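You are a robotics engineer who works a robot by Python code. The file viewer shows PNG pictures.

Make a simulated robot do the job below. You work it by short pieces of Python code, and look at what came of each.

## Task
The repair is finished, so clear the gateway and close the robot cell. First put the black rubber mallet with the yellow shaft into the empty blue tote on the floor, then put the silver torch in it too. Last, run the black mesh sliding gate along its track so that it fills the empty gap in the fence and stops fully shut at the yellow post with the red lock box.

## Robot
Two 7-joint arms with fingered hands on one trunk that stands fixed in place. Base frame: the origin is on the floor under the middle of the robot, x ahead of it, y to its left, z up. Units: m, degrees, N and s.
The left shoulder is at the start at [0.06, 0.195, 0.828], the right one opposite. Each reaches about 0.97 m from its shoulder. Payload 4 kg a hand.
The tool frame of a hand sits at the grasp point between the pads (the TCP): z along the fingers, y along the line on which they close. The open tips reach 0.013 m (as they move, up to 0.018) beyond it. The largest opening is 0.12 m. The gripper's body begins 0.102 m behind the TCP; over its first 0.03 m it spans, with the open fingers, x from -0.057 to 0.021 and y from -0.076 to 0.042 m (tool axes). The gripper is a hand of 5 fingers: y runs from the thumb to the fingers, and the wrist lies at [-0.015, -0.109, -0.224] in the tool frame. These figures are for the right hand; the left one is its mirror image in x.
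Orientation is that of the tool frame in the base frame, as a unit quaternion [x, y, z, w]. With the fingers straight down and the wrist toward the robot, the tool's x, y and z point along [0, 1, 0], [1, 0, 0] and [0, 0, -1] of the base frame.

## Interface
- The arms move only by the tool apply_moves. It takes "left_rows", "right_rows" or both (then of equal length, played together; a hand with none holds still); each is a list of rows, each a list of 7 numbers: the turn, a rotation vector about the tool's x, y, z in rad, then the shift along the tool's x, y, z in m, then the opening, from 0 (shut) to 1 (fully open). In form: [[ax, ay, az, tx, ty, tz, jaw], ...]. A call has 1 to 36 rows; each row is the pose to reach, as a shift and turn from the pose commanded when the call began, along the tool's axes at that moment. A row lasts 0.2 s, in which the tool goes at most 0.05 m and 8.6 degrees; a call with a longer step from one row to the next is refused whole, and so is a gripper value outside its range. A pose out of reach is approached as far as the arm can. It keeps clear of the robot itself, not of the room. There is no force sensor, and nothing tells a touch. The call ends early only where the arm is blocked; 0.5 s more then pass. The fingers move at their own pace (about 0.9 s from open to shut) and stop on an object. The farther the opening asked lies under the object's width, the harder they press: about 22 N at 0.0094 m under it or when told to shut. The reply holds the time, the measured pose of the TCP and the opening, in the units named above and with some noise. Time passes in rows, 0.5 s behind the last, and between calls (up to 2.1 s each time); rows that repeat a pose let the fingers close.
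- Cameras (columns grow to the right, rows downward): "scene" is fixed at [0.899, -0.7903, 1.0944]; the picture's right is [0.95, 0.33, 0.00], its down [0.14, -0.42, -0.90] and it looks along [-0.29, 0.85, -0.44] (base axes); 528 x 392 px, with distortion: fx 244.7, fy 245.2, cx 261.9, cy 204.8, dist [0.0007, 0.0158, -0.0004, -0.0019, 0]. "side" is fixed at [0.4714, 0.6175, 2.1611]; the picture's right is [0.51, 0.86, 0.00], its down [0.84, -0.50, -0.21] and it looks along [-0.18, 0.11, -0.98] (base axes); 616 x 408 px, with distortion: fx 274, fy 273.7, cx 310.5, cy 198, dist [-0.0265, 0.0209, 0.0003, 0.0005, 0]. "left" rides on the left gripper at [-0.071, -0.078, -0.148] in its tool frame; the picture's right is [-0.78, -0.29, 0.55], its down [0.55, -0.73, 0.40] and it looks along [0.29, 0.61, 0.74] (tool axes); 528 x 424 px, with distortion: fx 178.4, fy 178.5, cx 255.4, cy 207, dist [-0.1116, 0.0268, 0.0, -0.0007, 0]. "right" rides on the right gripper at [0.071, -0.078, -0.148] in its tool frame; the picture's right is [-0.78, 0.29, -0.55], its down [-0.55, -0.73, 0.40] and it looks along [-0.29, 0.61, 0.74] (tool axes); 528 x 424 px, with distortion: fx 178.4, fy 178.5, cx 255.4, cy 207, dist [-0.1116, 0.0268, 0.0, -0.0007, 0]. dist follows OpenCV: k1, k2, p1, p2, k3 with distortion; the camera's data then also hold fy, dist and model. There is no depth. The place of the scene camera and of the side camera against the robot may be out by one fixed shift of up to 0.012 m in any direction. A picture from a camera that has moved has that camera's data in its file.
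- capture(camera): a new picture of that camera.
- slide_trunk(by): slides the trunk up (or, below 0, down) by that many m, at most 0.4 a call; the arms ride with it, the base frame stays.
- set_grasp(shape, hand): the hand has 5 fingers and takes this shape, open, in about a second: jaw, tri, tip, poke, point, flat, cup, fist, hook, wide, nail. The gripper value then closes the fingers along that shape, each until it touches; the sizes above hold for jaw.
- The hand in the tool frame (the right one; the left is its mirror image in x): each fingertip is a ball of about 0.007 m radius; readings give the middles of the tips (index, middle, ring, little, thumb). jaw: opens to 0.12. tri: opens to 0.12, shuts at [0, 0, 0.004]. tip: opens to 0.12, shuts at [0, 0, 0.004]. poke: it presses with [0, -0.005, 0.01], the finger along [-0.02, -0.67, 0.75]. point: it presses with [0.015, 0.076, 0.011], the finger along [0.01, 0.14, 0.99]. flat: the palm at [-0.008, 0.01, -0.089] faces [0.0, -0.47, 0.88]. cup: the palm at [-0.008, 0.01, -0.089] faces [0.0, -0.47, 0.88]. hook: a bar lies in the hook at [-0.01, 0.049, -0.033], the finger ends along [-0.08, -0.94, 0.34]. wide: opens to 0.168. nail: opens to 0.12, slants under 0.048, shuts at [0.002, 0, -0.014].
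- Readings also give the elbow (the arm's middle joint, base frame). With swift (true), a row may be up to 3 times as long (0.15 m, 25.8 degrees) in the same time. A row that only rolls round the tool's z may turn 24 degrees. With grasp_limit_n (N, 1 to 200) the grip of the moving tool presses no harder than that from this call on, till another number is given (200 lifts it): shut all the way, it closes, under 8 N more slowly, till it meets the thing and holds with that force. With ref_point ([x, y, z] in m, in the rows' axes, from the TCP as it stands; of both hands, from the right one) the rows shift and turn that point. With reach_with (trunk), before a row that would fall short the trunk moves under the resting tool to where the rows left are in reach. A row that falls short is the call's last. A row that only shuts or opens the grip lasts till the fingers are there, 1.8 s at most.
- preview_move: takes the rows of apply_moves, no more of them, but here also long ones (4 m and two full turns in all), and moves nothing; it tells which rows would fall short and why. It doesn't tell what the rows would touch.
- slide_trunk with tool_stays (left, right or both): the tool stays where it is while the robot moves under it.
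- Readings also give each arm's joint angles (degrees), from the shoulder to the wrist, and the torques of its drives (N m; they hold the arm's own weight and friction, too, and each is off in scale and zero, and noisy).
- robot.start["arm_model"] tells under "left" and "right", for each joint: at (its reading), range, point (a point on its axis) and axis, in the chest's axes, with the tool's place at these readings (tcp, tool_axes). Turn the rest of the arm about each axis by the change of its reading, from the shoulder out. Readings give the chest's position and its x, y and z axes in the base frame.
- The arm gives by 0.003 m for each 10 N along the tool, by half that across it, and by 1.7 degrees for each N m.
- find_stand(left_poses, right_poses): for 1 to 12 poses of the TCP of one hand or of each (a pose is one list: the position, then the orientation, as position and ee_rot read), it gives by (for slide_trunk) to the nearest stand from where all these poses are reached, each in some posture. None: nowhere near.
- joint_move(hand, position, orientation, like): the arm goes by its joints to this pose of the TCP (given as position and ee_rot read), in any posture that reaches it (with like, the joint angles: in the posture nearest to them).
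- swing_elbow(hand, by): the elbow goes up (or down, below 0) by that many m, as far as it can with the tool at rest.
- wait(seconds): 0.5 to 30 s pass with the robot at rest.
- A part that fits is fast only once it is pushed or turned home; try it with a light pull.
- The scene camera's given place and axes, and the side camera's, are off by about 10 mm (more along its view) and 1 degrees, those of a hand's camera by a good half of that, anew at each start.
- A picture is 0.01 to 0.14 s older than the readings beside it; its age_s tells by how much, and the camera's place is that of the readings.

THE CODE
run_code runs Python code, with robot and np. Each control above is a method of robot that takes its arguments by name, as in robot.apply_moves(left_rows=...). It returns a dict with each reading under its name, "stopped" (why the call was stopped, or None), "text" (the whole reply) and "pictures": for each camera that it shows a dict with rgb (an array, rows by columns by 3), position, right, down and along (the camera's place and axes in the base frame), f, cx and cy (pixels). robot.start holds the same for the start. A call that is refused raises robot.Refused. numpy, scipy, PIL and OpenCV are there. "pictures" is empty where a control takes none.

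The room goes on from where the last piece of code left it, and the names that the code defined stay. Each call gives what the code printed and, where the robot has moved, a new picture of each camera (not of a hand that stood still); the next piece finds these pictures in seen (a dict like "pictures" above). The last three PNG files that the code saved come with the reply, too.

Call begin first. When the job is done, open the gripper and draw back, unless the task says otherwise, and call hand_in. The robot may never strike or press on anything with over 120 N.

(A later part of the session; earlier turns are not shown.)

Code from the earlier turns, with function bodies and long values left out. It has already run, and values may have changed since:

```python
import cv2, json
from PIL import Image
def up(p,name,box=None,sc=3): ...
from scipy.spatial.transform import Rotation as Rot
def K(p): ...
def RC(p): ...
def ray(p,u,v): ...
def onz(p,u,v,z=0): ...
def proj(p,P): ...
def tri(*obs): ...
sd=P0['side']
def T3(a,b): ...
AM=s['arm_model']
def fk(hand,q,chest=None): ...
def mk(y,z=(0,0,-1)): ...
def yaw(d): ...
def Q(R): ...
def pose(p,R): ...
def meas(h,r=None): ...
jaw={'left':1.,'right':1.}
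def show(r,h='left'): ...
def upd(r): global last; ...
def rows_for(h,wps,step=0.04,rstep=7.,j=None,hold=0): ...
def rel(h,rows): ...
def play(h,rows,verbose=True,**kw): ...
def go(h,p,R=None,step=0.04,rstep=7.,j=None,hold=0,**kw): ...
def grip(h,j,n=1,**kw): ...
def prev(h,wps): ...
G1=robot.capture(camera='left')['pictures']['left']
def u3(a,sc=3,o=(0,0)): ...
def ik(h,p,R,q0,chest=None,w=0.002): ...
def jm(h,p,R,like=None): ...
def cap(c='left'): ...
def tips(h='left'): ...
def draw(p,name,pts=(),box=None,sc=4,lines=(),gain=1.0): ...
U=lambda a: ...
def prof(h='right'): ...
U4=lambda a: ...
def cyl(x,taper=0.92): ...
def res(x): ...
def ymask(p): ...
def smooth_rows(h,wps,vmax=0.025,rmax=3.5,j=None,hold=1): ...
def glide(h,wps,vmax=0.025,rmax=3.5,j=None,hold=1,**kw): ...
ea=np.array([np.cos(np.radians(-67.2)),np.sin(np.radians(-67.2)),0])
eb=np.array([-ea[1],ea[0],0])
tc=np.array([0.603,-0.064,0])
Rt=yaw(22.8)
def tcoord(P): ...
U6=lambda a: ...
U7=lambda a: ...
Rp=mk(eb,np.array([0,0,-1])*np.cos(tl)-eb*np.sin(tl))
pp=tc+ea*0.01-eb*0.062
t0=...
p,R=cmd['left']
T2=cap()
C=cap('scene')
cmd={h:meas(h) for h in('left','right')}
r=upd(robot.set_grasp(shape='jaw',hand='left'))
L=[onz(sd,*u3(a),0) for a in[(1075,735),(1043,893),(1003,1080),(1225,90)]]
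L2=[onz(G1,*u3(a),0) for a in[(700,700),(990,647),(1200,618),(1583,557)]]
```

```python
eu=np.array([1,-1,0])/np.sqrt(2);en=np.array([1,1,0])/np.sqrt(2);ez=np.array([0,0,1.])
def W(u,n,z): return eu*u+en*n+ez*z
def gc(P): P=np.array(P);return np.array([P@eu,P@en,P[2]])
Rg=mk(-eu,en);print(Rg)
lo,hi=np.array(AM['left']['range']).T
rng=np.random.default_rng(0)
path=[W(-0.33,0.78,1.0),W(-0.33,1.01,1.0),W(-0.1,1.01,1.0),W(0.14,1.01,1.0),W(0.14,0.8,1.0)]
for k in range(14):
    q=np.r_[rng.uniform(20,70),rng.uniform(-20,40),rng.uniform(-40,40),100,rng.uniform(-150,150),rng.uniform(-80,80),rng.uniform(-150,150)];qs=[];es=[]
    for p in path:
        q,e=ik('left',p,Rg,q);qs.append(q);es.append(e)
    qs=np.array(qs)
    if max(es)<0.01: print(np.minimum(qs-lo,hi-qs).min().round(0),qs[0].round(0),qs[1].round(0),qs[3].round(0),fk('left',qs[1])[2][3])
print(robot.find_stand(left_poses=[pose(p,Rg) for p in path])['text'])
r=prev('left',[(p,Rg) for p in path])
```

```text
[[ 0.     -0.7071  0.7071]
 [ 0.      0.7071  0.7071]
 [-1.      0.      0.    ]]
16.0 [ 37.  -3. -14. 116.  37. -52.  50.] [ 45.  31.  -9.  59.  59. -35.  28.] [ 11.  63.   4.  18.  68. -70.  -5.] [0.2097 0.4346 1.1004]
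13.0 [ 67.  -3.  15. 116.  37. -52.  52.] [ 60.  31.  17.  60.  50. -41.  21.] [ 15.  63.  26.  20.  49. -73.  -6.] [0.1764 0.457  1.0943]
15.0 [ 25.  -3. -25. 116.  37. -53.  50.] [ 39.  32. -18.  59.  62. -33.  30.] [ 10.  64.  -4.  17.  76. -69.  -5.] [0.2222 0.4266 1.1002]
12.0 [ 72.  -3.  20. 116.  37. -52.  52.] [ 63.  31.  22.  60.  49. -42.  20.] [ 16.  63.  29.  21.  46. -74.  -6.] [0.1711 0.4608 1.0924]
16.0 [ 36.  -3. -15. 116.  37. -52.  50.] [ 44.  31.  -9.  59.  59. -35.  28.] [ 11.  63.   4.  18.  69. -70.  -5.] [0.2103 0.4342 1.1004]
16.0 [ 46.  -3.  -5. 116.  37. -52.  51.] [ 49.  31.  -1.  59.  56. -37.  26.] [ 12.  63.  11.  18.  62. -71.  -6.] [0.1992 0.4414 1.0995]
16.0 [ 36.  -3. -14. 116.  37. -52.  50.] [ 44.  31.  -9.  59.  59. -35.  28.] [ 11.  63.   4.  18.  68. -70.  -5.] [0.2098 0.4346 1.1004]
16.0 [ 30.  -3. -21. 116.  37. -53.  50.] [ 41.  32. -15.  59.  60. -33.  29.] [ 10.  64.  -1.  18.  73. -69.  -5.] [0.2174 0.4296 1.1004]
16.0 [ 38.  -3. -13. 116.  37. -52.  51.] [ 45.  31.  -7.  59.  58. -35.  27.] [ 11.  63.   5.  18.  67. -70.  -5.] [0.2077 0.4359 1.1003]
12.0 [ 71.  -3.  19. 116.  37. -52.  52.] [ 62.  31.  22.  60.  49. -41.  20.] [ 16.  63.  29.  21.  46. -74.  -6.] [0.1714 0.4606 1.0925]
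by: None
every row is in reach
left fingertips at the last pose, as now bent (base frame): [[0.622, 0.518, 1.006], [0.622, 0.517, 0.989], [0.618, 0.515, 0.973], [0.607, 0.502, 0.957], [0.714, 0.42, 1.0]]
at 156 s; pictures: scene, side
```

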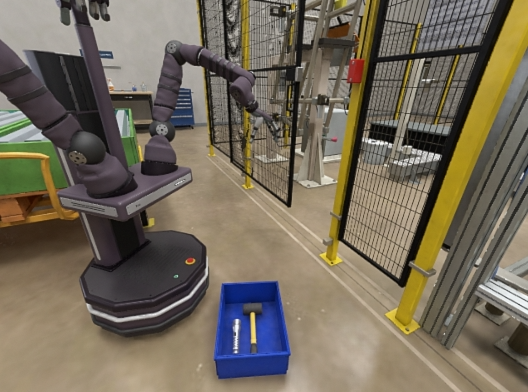

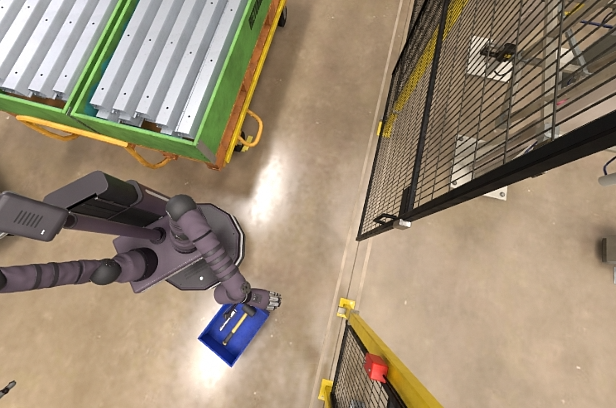

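```python
def Rgate(d): # d: degrees the fingers' direction is turned toward the post
    a=np.radians(45-d);z=np.array([np.cos(a),np.sin(a),0]);return mk((-z[1],z[0],0),z)
w=[(W(-0.15,0.72,0.95),Rot.from_rotvec(Rot.from_matrix(Rgate(10)@cmd['left'][1].T).as_rotvec()*0.6).as_matrix()@cmd['left'][1]),(W(-0.33,0.80,1.0),Rgate(10))]
r=prev('left',w)
if 'every row' in r['text']:
    r=glide('left',w,vmax=0.04,rmax=6.5)
    H1=cap();draw(H1,'a.png',tips(),None,3,gain=1.5)
```

```text
every row is in reach
left fingertips at the last pose, as now bent (base frame): [[0.3, 0.857, 1.007], [0.299, 0.857, 0.99], [0.295, 0.855, 0.974], [0.282, 0.845, 0.958], [0.373, 0.745, 1.001]]
t 163.6 stopped None left [0.3339 0.7987 1.0017] y [-0.571   0.8209  0.0045] z [ 0.821   0.571  -0.0001] w 0.1122
   q [-10.1, -4.8, -63.1, 114.8, 21.4, -45.7, 57.8] tau [-1.39, -2.23, 3.1, -8.54, -1.15, -1.16, -0.12] elb [0.0531, 0.3489, 1.2056] chest 0.8877
at 164 s; pictures: scene, left, side, a.png
```

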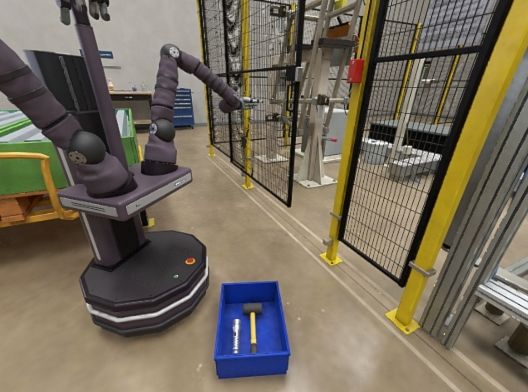

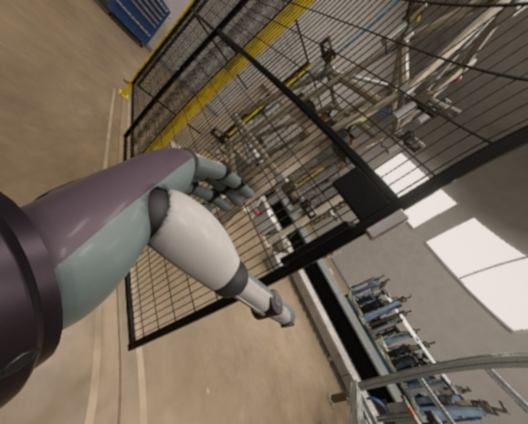

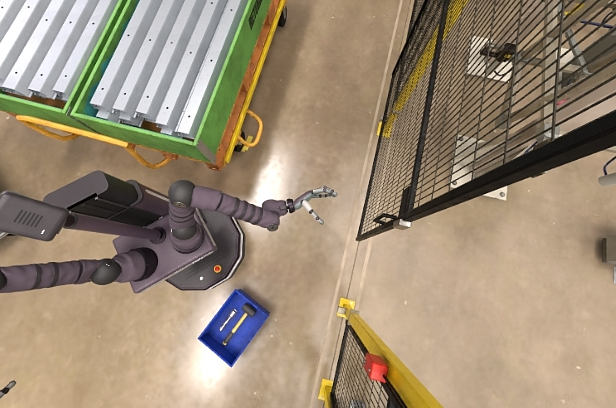

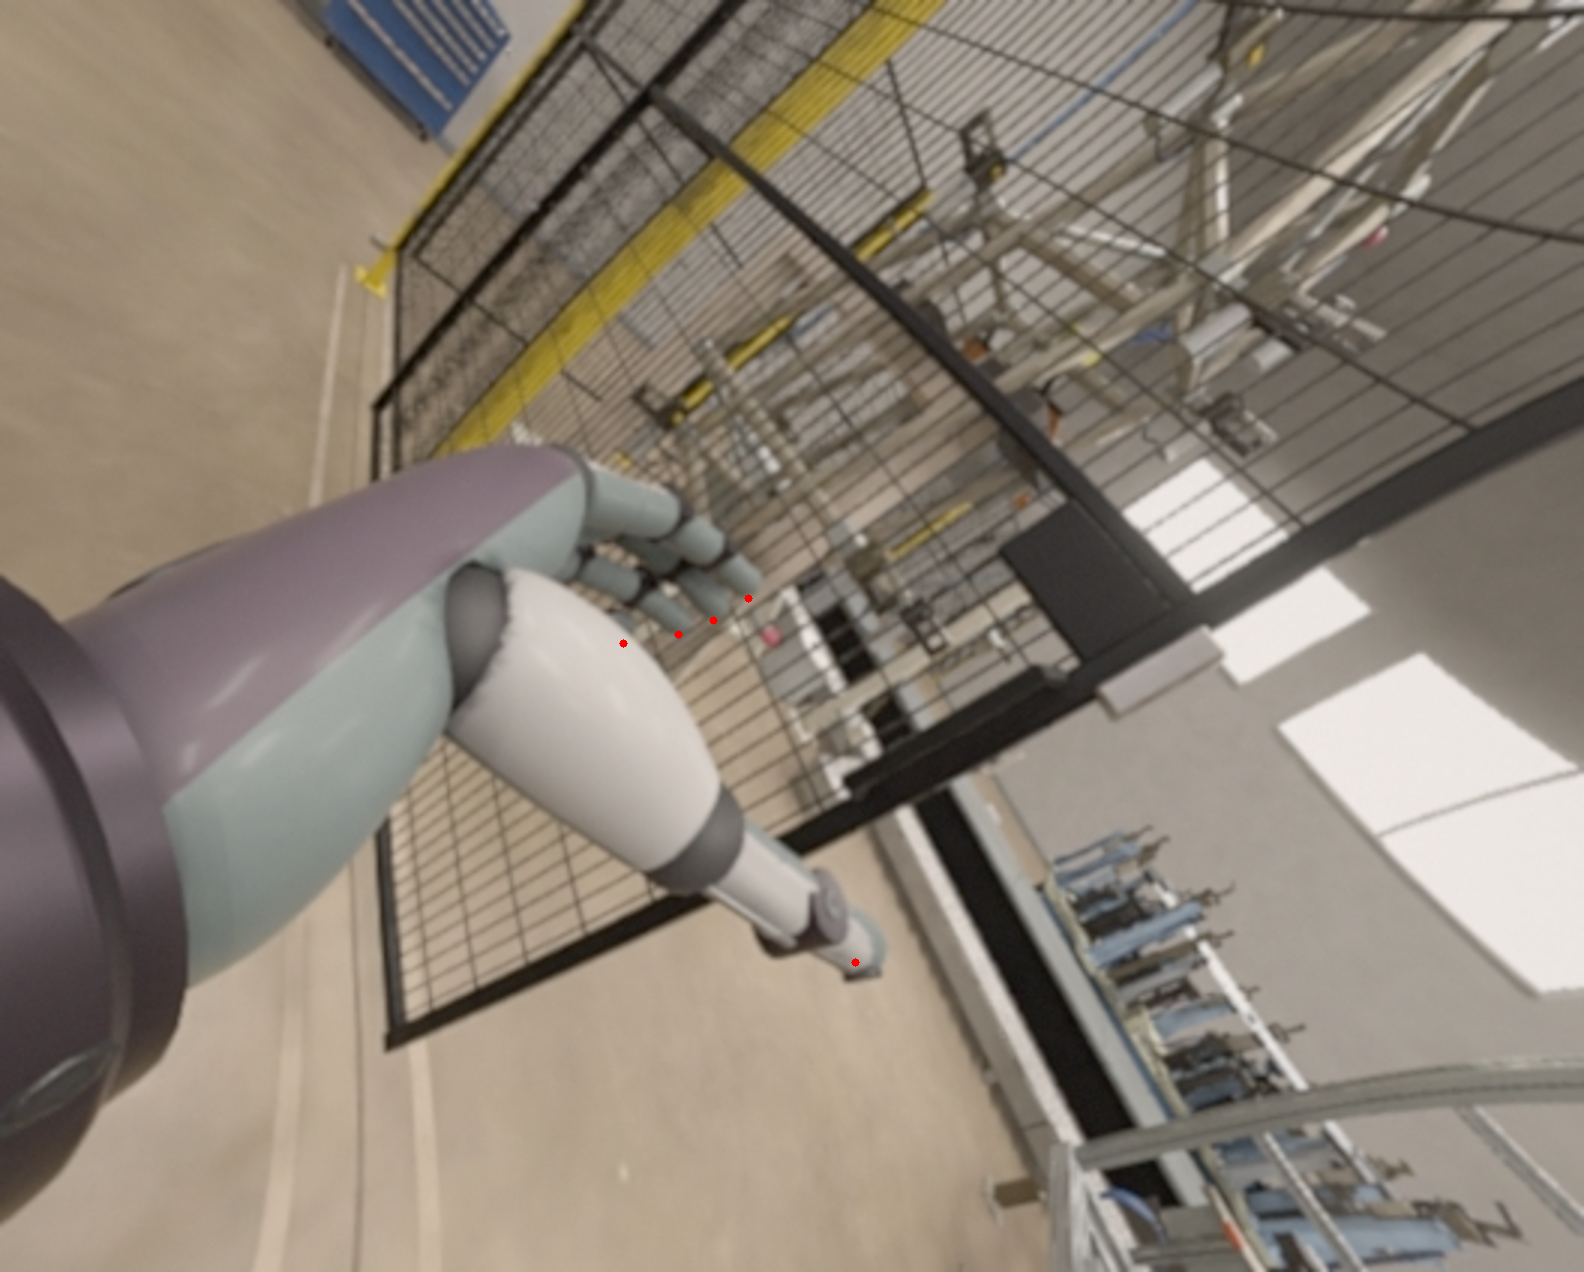

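```python
def virt(p,target,f=900,size=(900,1000),gain=1.6):
    o=np.array(p['position']);a=np.array(target)-o;a/=np.linalg.norm(a);rr=np.cross(a,ez);rr/=np.linalg.norm(rr);d=np.cross(a,rr)
    X,Y=np.meshgrid(np.arange(size[0]),np.arange(size[1]))
    P=o+a+((X.reshape(-1,1)-size[0]/2)*rr+(Y.reshape(-1,1)-size[1]/2)*d)/f
    c=(P-o)@RC(p).T;x=c[:,0]/c[:,2];y=c[:,1]/c[:,2];k1,k2,p1,p2,k3=p['dist'];r2=x*x+y*y;g=1+k1*r2+k2*r2*r2
    uu=p['f']*(x*g+2*p1*x*y+p2*(r2+2*x*x))+p['cx'];vv=p['fy']*(y*g+p1*(r2+2*y*y)+2*p2*x*y)+p['cy']
    im=cv2.remap(p['rgb'],uu.reshape(X.shape).astype(np.float32),vv.reshape(X.shape).astype(np.float32),cv2.INTER_CUBIC)
    im=(255*(im/255.)**(1/gain)).astype(np.uint8)
    return dict(rgb=im,position=o,right=rr,down=d,along=a,f=f,fy=f,cx=size[0]/2,cy=size[1]/2,dist=np.zeros(5))
def sv(v,n): Image.fromarray(v['rgb']).save(n)
hc=W(-0.33,1.01,1.04)
r=glide('left',[(W(-0.47,0.90,0.97),Rgate(25))],vmax=0.035,rmax=5);H2=cap()
r=glide('left',[(W(-0.33,0.84,0.97),Rgate(10)),(W(-0.16,0.92,0.97),Rgate(0))],vmax=0.035,rmax=5);H3=cap()
r=glide('left',[(W(0.05,0.88,1.02),Rgate(25))],vmax=0.035,rmax=5);H4=cap()
V2=virt(H2,hc);V3=virt(H3,hc);V4=virt(H4,W(0.18,1.07,1.1))
sv(V2,'a.png');sv(V3,'b.png');sv(V4,'c.png')
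```

```text
t 168.5 stopped None left [0.308  0.9702 0.9712] y [-0.3467  0.938  -0.0019] z [0.938  0.3467 0.0025] w 0.1122
   q [46.1, 33.6, -47.2, 82.4, -27.1, -50.4, 131.5] tau [-3.06, -22.54, -4.66, -8.76, 0.13, -0.88, -0.08] elb [0.188, 0.4557, 1.091] chest 0.8885
t 172.7 stopped None left [0.5381 0.7638 0.9688] y [-0.7054  0.7087  0.0074] z [ 0.7087  0.7055 -0.0031] w 0.1122
   q [-13.0, 40.9, -68.8, 87.3, 73.7, -38.5, 49.8] tau [-5.68, -14.1, -5.14, -8.75, -1.28, -0.92, -0.04] elb [0.2999, 0.2635, 1.1383] chest 0.8892
t 175.4 stopped None left [0.6588 0.5892 1.0193] y [-0.3414  0.9399  0.0052] z [ 0.9399  0.3414 -0.0048] w 0.1122
   q [-34.5, 34.5, -68.6, 96.5, 56.5, -36.8, 55.5] tau [-6.89, -10.89, -3.33, -8.83, -1.19, -1.13, -0.09] elb [0.2513, 0.2082, 1.1883] chest 0.8897
at 176 s; pictures: scene, left, side, a.png, b.png, c.png
```

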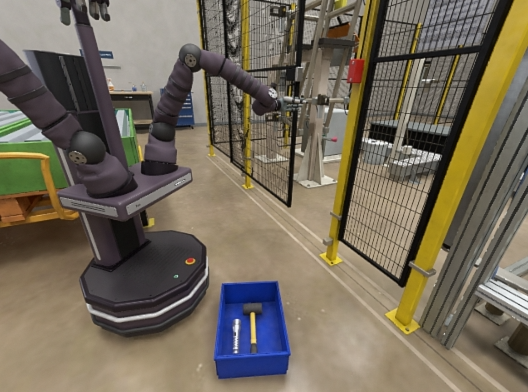

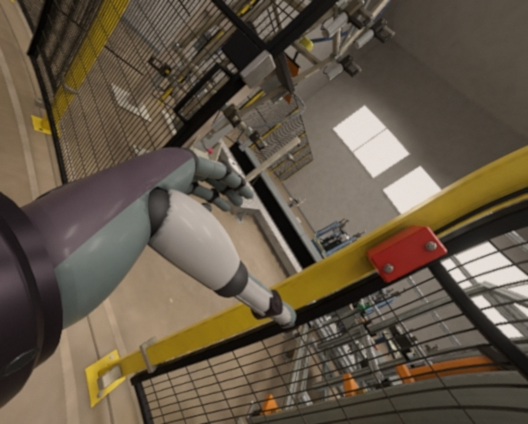

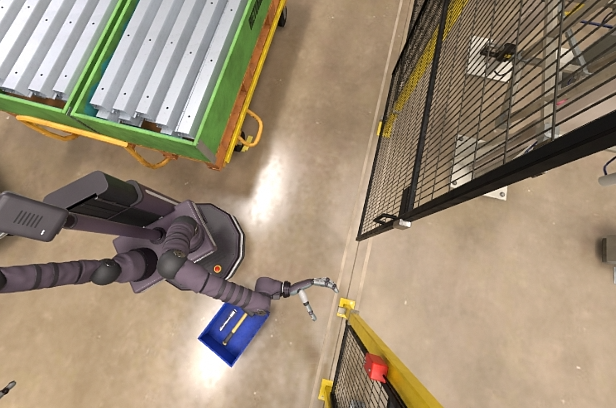

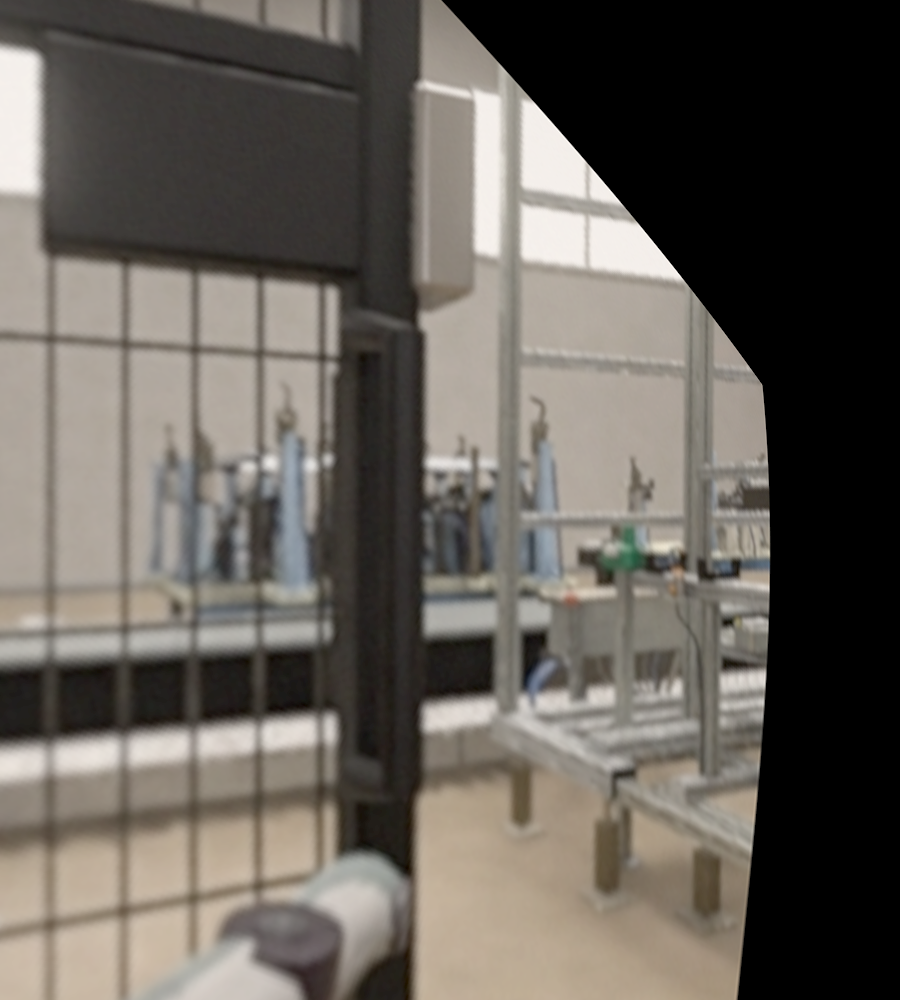

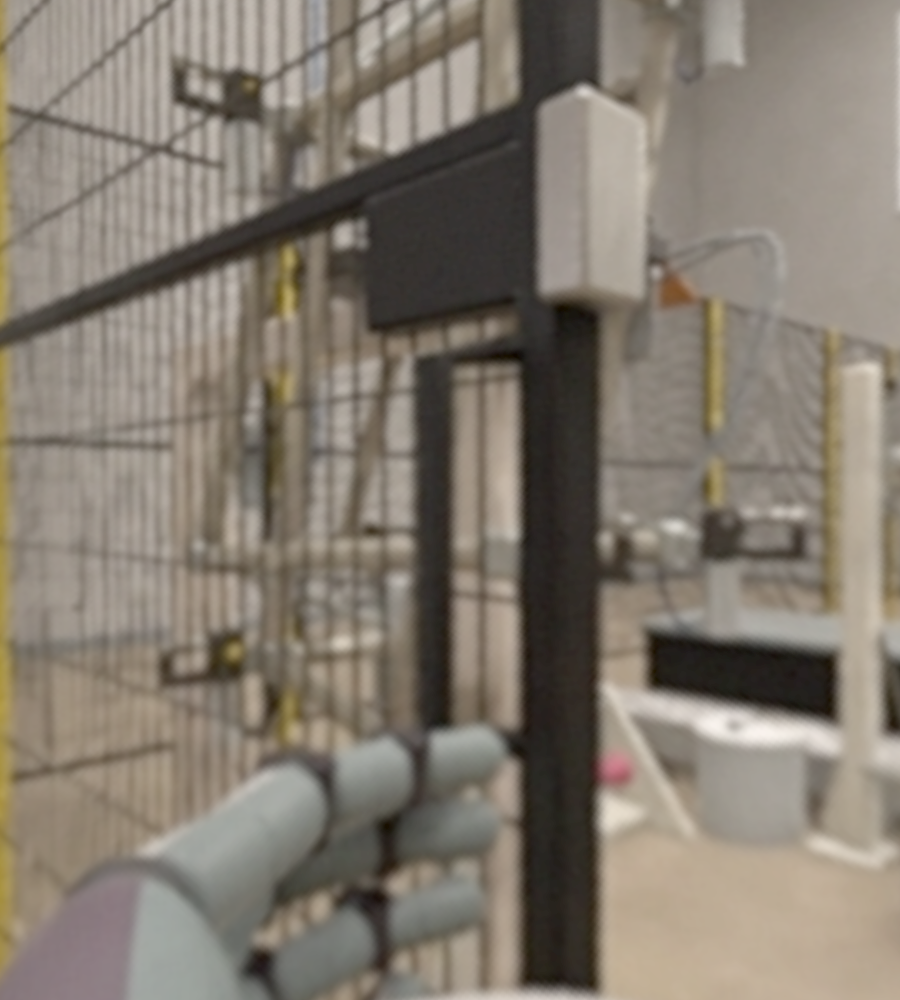

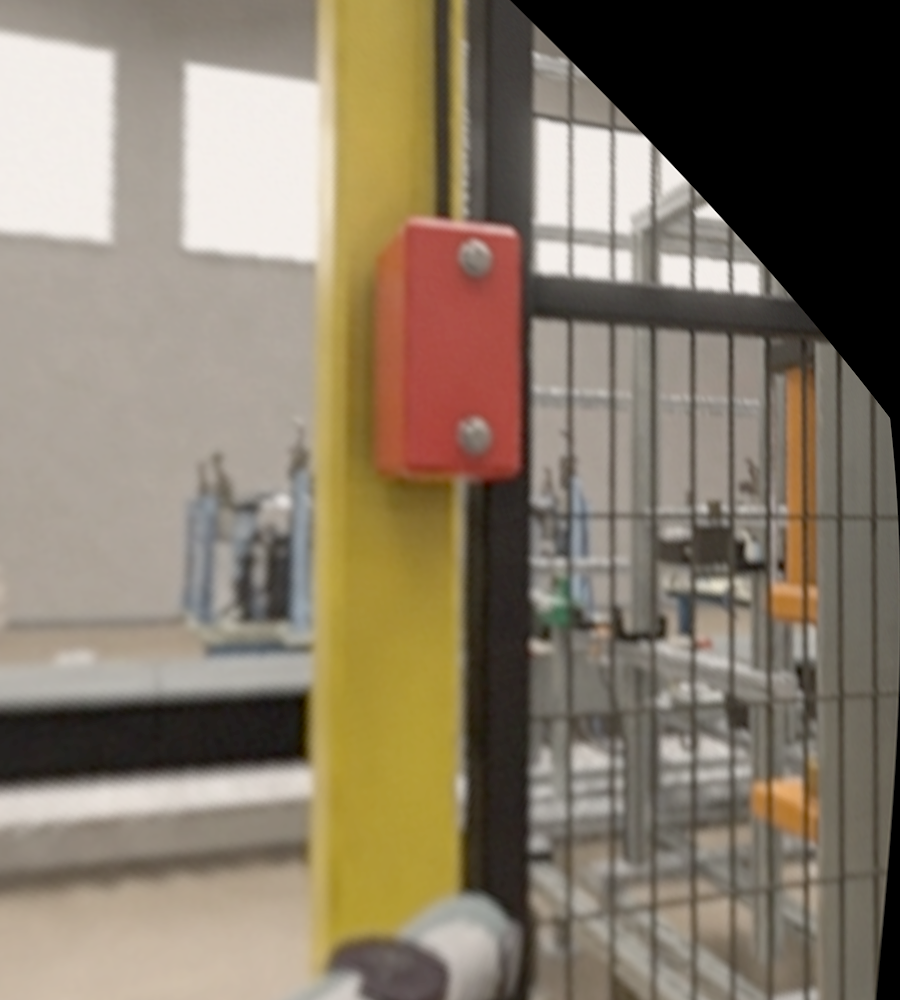

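```python
r=glide('left',[(W(0.18,0.87,1.02),Rgate(25))],vmax=0.035,rmax=5);H5=cap()
V5=virt(H5,W(0.18,1.07,1.1));V1=virt(H1,hc,1200);V4h=virt(H4,hc,1500)
sv(V5,'a.png');sv(V1,'b.png');sv(V4h,'c.png')
```

```text
t 179.5 stopped None left [0.7437 0.4876 1.0214] y [-0.3414  0.9399  0.0052] z [ 0.9399  0.3414 -0.0048] w 0.1125
   q [-36.1, 43.2, -63.1, 83.8, 80.1, -39.4, 36.4] tau [-7.96, -14.58, -4.18, -8.81, -1.36, -0.75, -0.01] elb [0.2841, 0.1667, 1.1603] chest 0.8891
at 180 s; pictures: scene, left, side, a.png, b.png, c.png
```

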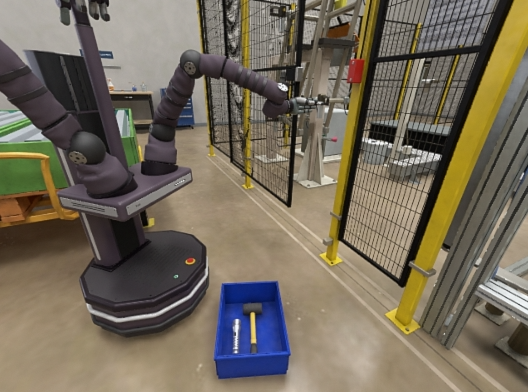

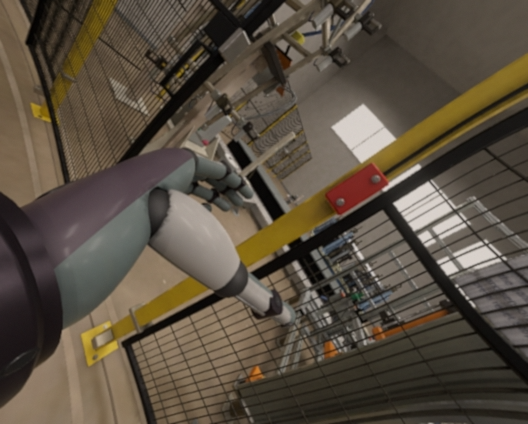

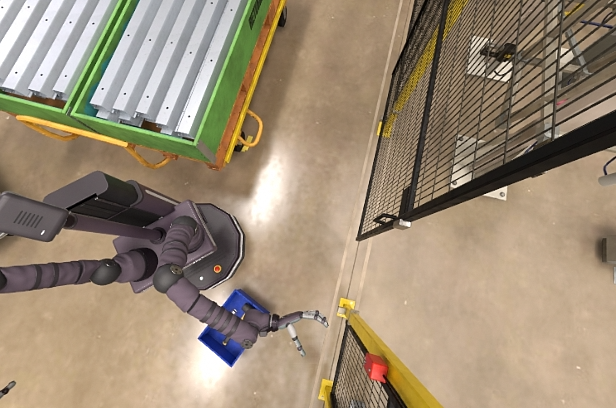

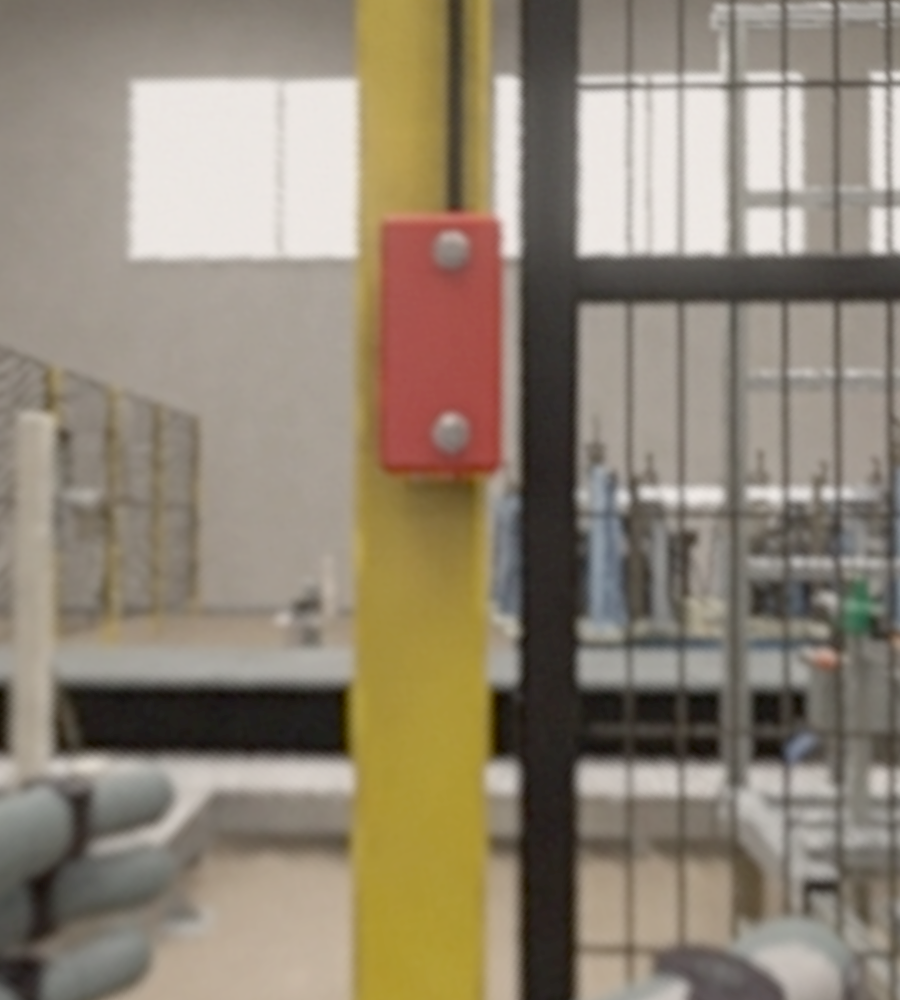

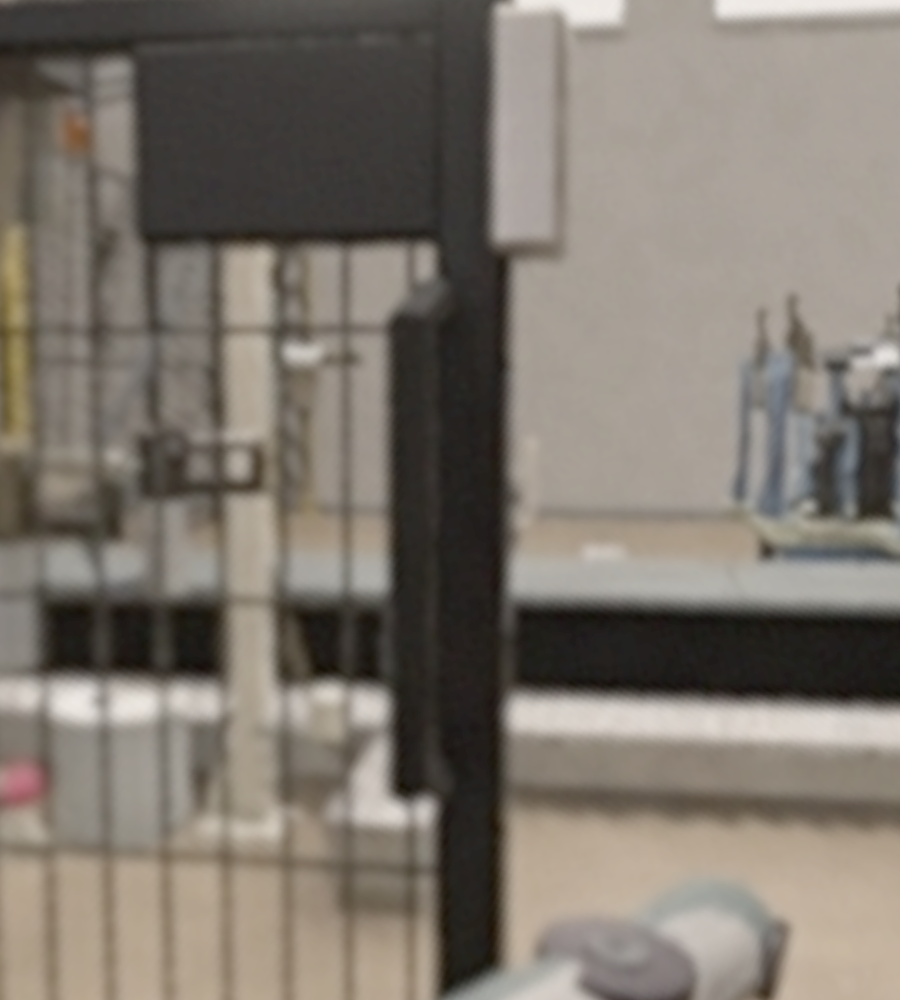

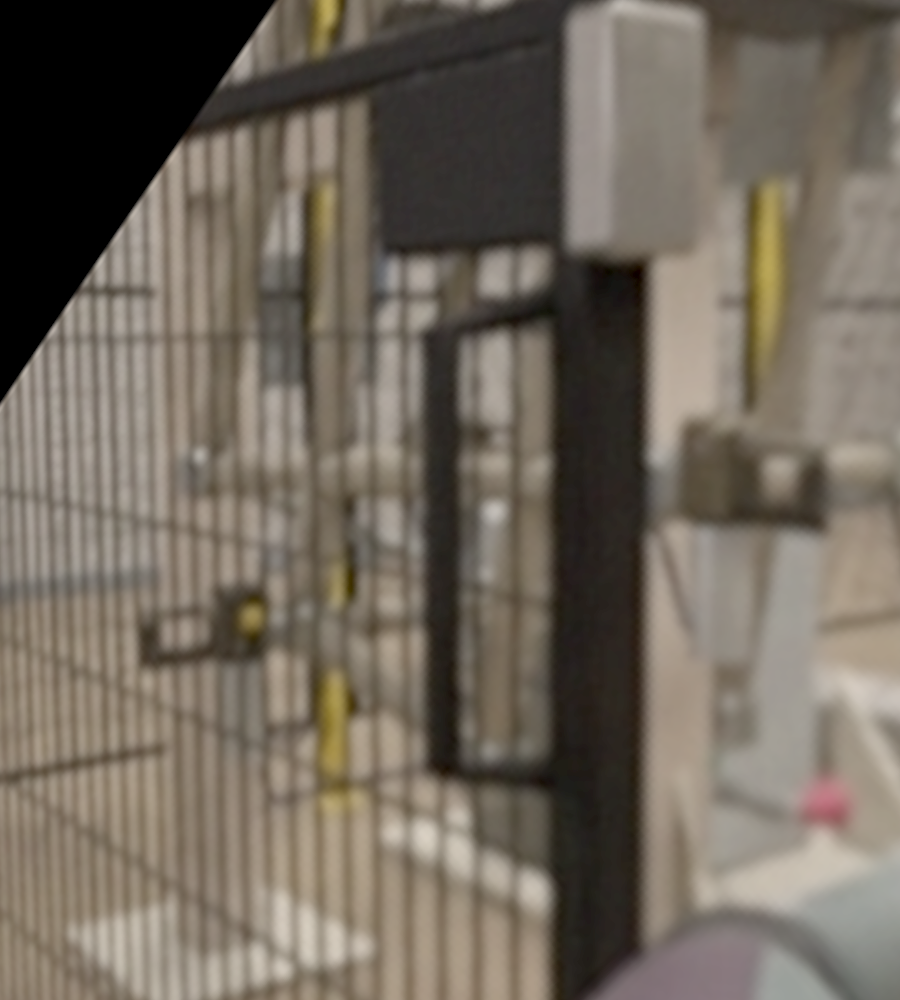

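```python
def TG(n,*o):
    X,e=tri(*o);print(n,gc(X),e.round(4));return X
TG('bar top',(V1,414,318),(V2,405,330),(V3,433,360),(V4h,442,330))
TG('bar bot',(V1,415,792),(V2,398,792),(V4h,443,770))
TG('striker front-right-bottom',(V1,556,246),(V2,427,308),(V3,585,302),(V4h,612,256))
TG('striker front-right-top',(V1,556,14),(V2,428,86),(V3,585,88),(V4h,612,3))
TG('striker back-right-bottom',(V2,472,293),(V3,643,302),(V4h,695,250))
TG('striker front-left-bottom',(V1,494,244),(V3,540,298),(V4h,568,250))
TG('plate bl',(V1,143,240),(V2,45,252),(V3,370,332),(V4h,385,252))
TG('box front tl',(V4,408,219),(V5,384,217));TG('box front bl',(V4,407,478),(V5,383,470));TG('box front br',(V4,522,478),(V5,500,470))
TG('screw',(V4,475,258),(V5,451,249));TG('screw',(V4,475,436),(V5,451,433))
def onn(p,u,v,n):
    o,d=ray(p,u,v);return gc(o+d*(n-o@en)/(d@en))
for n in (1.08,1.09): print('post',onn(V4,325,650,n),onn(V5,356,600,n),onn(V4,457,650,n),onn(V5,488,600,n),'boxback',onn(V4,378,460,n))
print('stile',[onn(V1,x,870,1.05) for x in(442,503)],[onn(V3,x,850,1.05) for x in(522,598)],[onn(V2,x,830,1.05) for x in(340,414)])
print('bar width',[onn(V1,x,550,1.0) for x in(391,437)],[onn(V3,x,550,1.0) for x in(417,451)],[onn(V4h,x,550,1.0) for x in(426,458)])
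```

```text
bar top [-0.3434  1.0156  1.0962] [0.0013 0.0011 0.0017 0.0012]
bar bot [-0.3445  1.0186  0.9431] [0.0018 0.0022 0.0018]
striker front-right-bottom [-0.3079  1.0652  1.1204] [0.0083 0.0064 0.0004 0.0035]
striker front-right-top [-0.3079  1.0637  1.2039] [0.0072 0.0059 0.0027 0.0039]
striker back-right-bottom [-0.2882  1.0773  1.1226] [0.0048 0.0035 0.0017]
striker front-left-bottom [-0.3209  1.0522  1.1226] [0.001  0.0005 0.0006]
plate bl [-0.4529  1.07    1.1277] [0.0018 0.0038 0.0011 0.0012]
box front tl [0.1552 1.0477 1.2085] [0.0001 0.0001]
box front bl [0.1549 1.0478 1.1093] [0.0017 0.0017]
box front br [0.1994 1.0394 1.1092] [0.0012 0.0012]
screw [0.1811 1.0428 1.1943] [0.0001 0.0001]
screw [0.1811 1.043  1.1244] [0.0002 0.0002]
post [0.1296 1.08   1.0386] [0.1405 1.08   1.0585] [0.1866 1.08   1.0361] [0.1955 1.08   1.0586] boxback [0.1516 1.08   1.1167]
post [0.1315 1.09   1.0372] [0.1392 1.09   1.0576] [0.1901 1.09   1.0347] [0.1957 1.09   1.0578] boxback [0.1541 1.09   1.1175]
stile [array([-0.3384,  1.05  ,  0.9048]), array([-0.3167,  1.05  ,  0.906 ])] [array([-0.329 ,  1.05  ,  0.8959]), array([-0.2904,  1.05  ,  0.9068])] [array([-0.3555,  1.05  ,  0.9193]), array([-0.3261,  1.05  ,  0.9146])]
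bar width [array([-0.3468,  1.    ,  1.0253]), array([-0.3326,  1.    ,  1.0256])] [array([-0.3377,  1.    ,  1.021 ]), array([-0.319 ,  1.    ,  1.0217])] [array([-0.3297,  1.    ,  1.0243]), array([-0.3127,  1.    ,  1.0261])]
at 180 s; pictures: none, as the robot has not moved
```

```python
Rh=Rgate(14);zh=1.033
r=glide('left',[(W(0.0,0.84,1.0),Rh)],vmax=0.045,rmax=6)
r=upd(robot.slide_trunk(by=0.05));show(r);cmd={h:meas(h) for h in('left','right')}
r=upd(robot.set_grasp(shape='jaw',hand='left'));jaw['left']=1.
g0=W(-0.340,1.021,zh);pre=g0-Rh[:,2]*0.07
w=[(pre-Rh[:,2]*0.08,Rh),(pre,Rh)]
r=prev('left',w+[(g0,Rh),(g0+eu*0.49,Rh)])
if 'every row' in r['text']:
    r=glide('left',w,vmax=0.035,j=0.55)
    H6=cap();draw(H6,'a.png',tips(),(160,100,460,360),4,gain=1.7,lines=[[W(-0.344,1.017,0.943),W(-0.344,1.017,1.096)]])
    D=cap('side');draw(D,'b.png',(),(320,185,430,255),9,gain=1.3)
```

```text
t 183.7 stopped None left [0.5973 0.5938 1.0033] y [-0.5139  0.8579  0.0052] z [ 0.8579  0.5139 -0.003 ] w 0.1125
   q [-40.5, 35.7, -74.5, 102.9, 67.6, -43.9, 51.1] tau [-5.38, -8.36, -4.03, -8.33, -1.18, -1.01, -0.03] elb [0.2476, 0.1857, 1.1853] chest 0.8885
t 184.8 stopped None left [0.5958 0.5931 1.0506] y [-0.5139  0.8579  0.0052] z [ 0.8579  0.5139 -0.003 ] w 0.1125
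   q [-40.4, 35.8, -74.3, 103.0, 67.6, -44.0, 51.2] tau [-5.85, -8.54, -3.85, -8.37, -1.3, -1.07, -0.09] elb [0.2466, 0.1838, 1.2385] chest 0.9388
every row is in reach
left fingertips at the last pose, as now bent (base frame): [[0.799, 0.677, 1.041], [0.798, 0.676, 1.024], [0.794, 0.675, 1.008], [0.78, 0.666, 0.992], [0.864, 0.56, 1.035]]
t 190.0 stopped None left [0.4229 0.9281 1.0313] y [-0.5127  0.8585 -0.0051] z [ 0.8586  0.5127 -0.0029] w 0.0657
   q [21.3, 33.9, -54.5, 82.7, 9.0, -32.4, 101.5] tau [-4.02, -18.37, -4.53, -9.51, -0.63, -1.2, -0.09] elb [0.2505, 0.3887, 1.1665] chest 0.9367
at 190 s; pictures: scene, right, left, side, a.png, b.png
```

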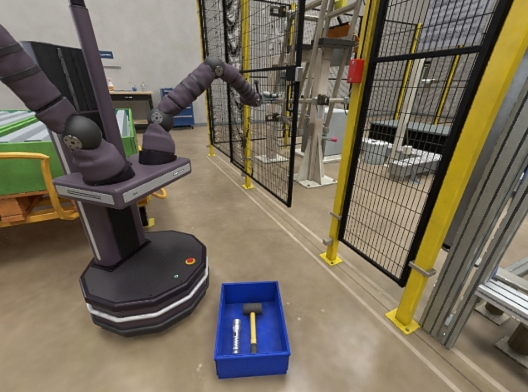

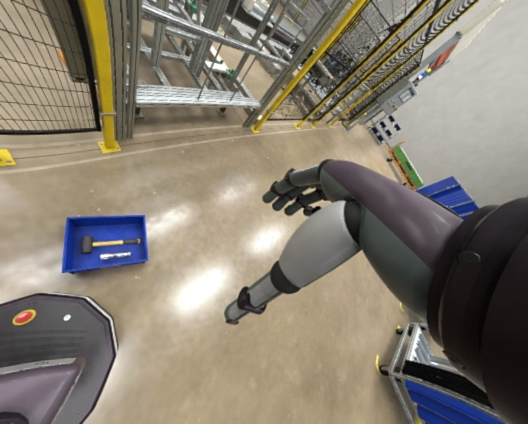

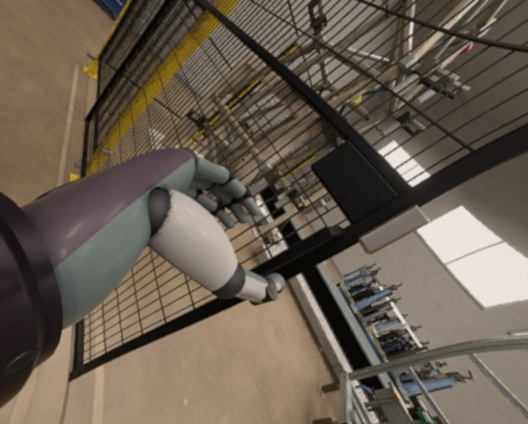

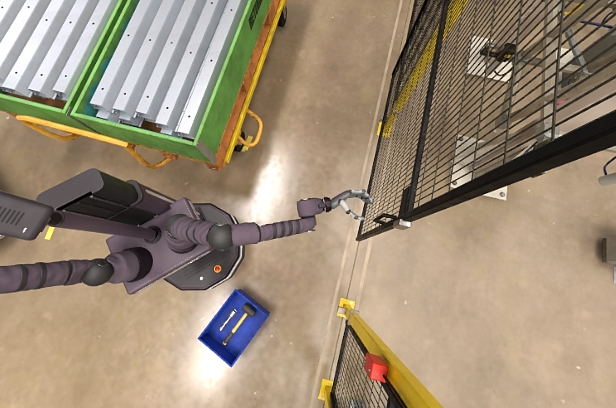

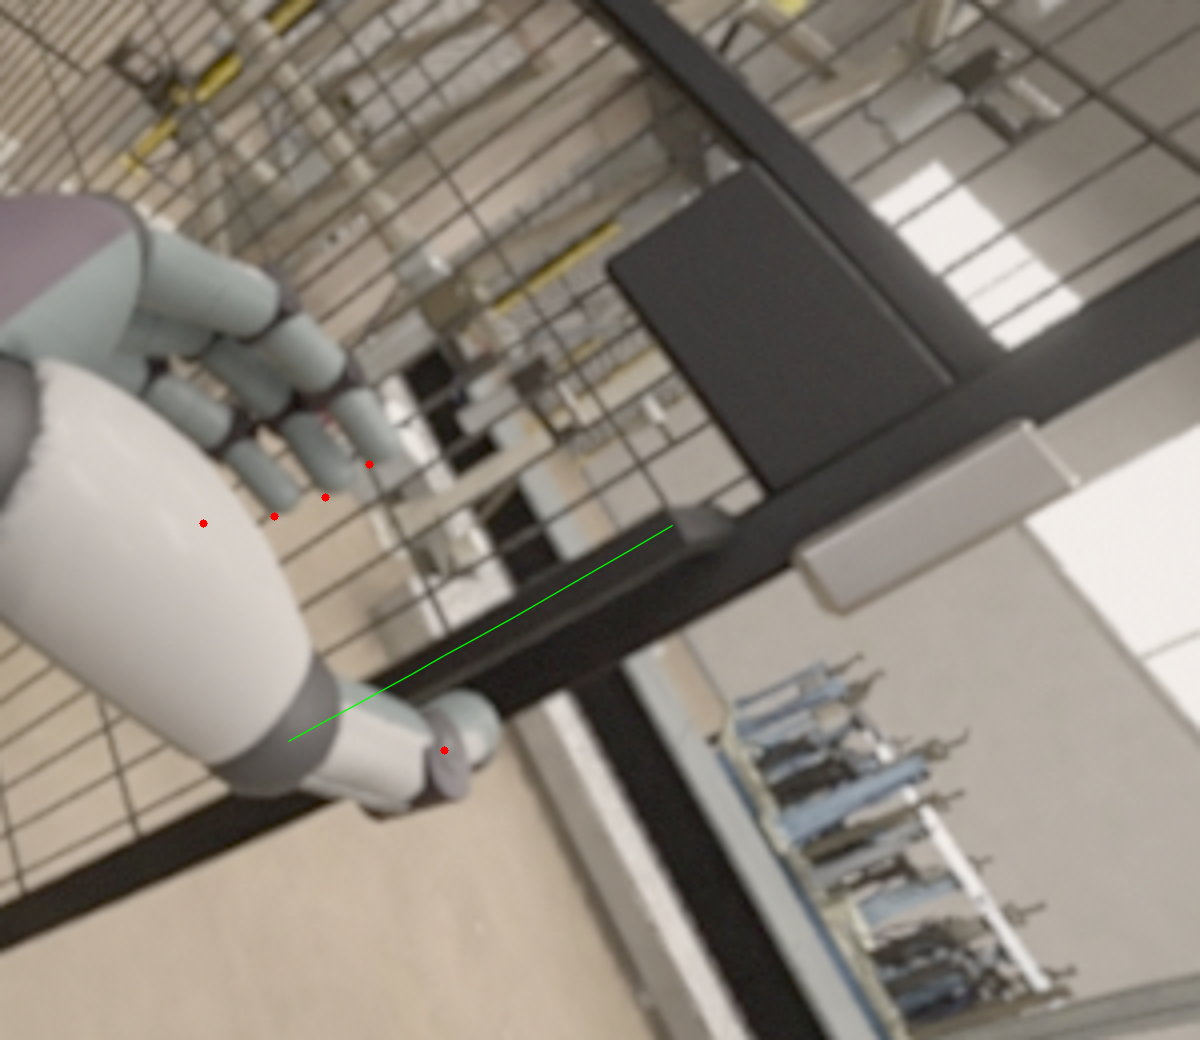

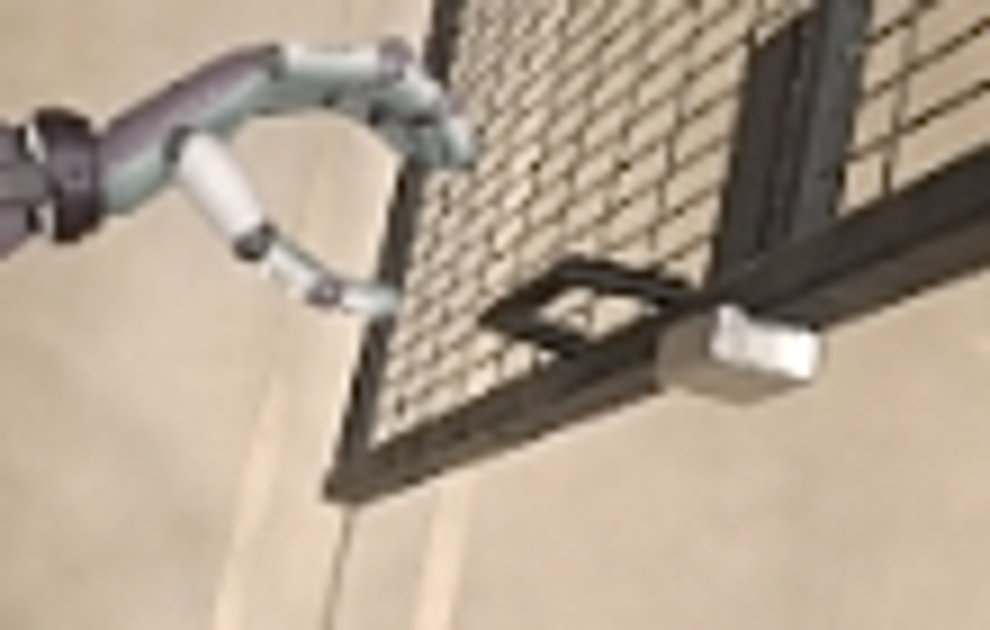

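```python
r=glide('left',[(g0,Rh)],vmax=0.012,hold=2)
H7=cap();draw(H7,'a.png',tips(),(160,100,460,360),4,gain=1.7,lines=[[W(-0.344,1.017,0.943),W(-0.344,1.017,1.096)]])
D=cap('side');draw(D,'b.png',(),(320,185,430,255),9,gain=1.3)
C=cap('scene');draw(C,'c.png',(),(250,50,320,130),12,gain=1.3)
```

```text
t 192.7 stopped None left [0.4827 0.9643 1.0314] y [-0.5127  0.8586 -0.0039] z [0.8586 0.5127 0.0033] w 0.0657
   q [26.4, 45.3, -55.4, 63.3, 17.7, -22.2, 101.8] tau [-6.1, -22.53, -5.76, -9.2, -0.8, -1.2, -0.07] elb [0.2851, 0.4108, 1.1075] chest 0.9381
at 193 s; pictures: scene, left, side, a.png, b.png, c.png
```

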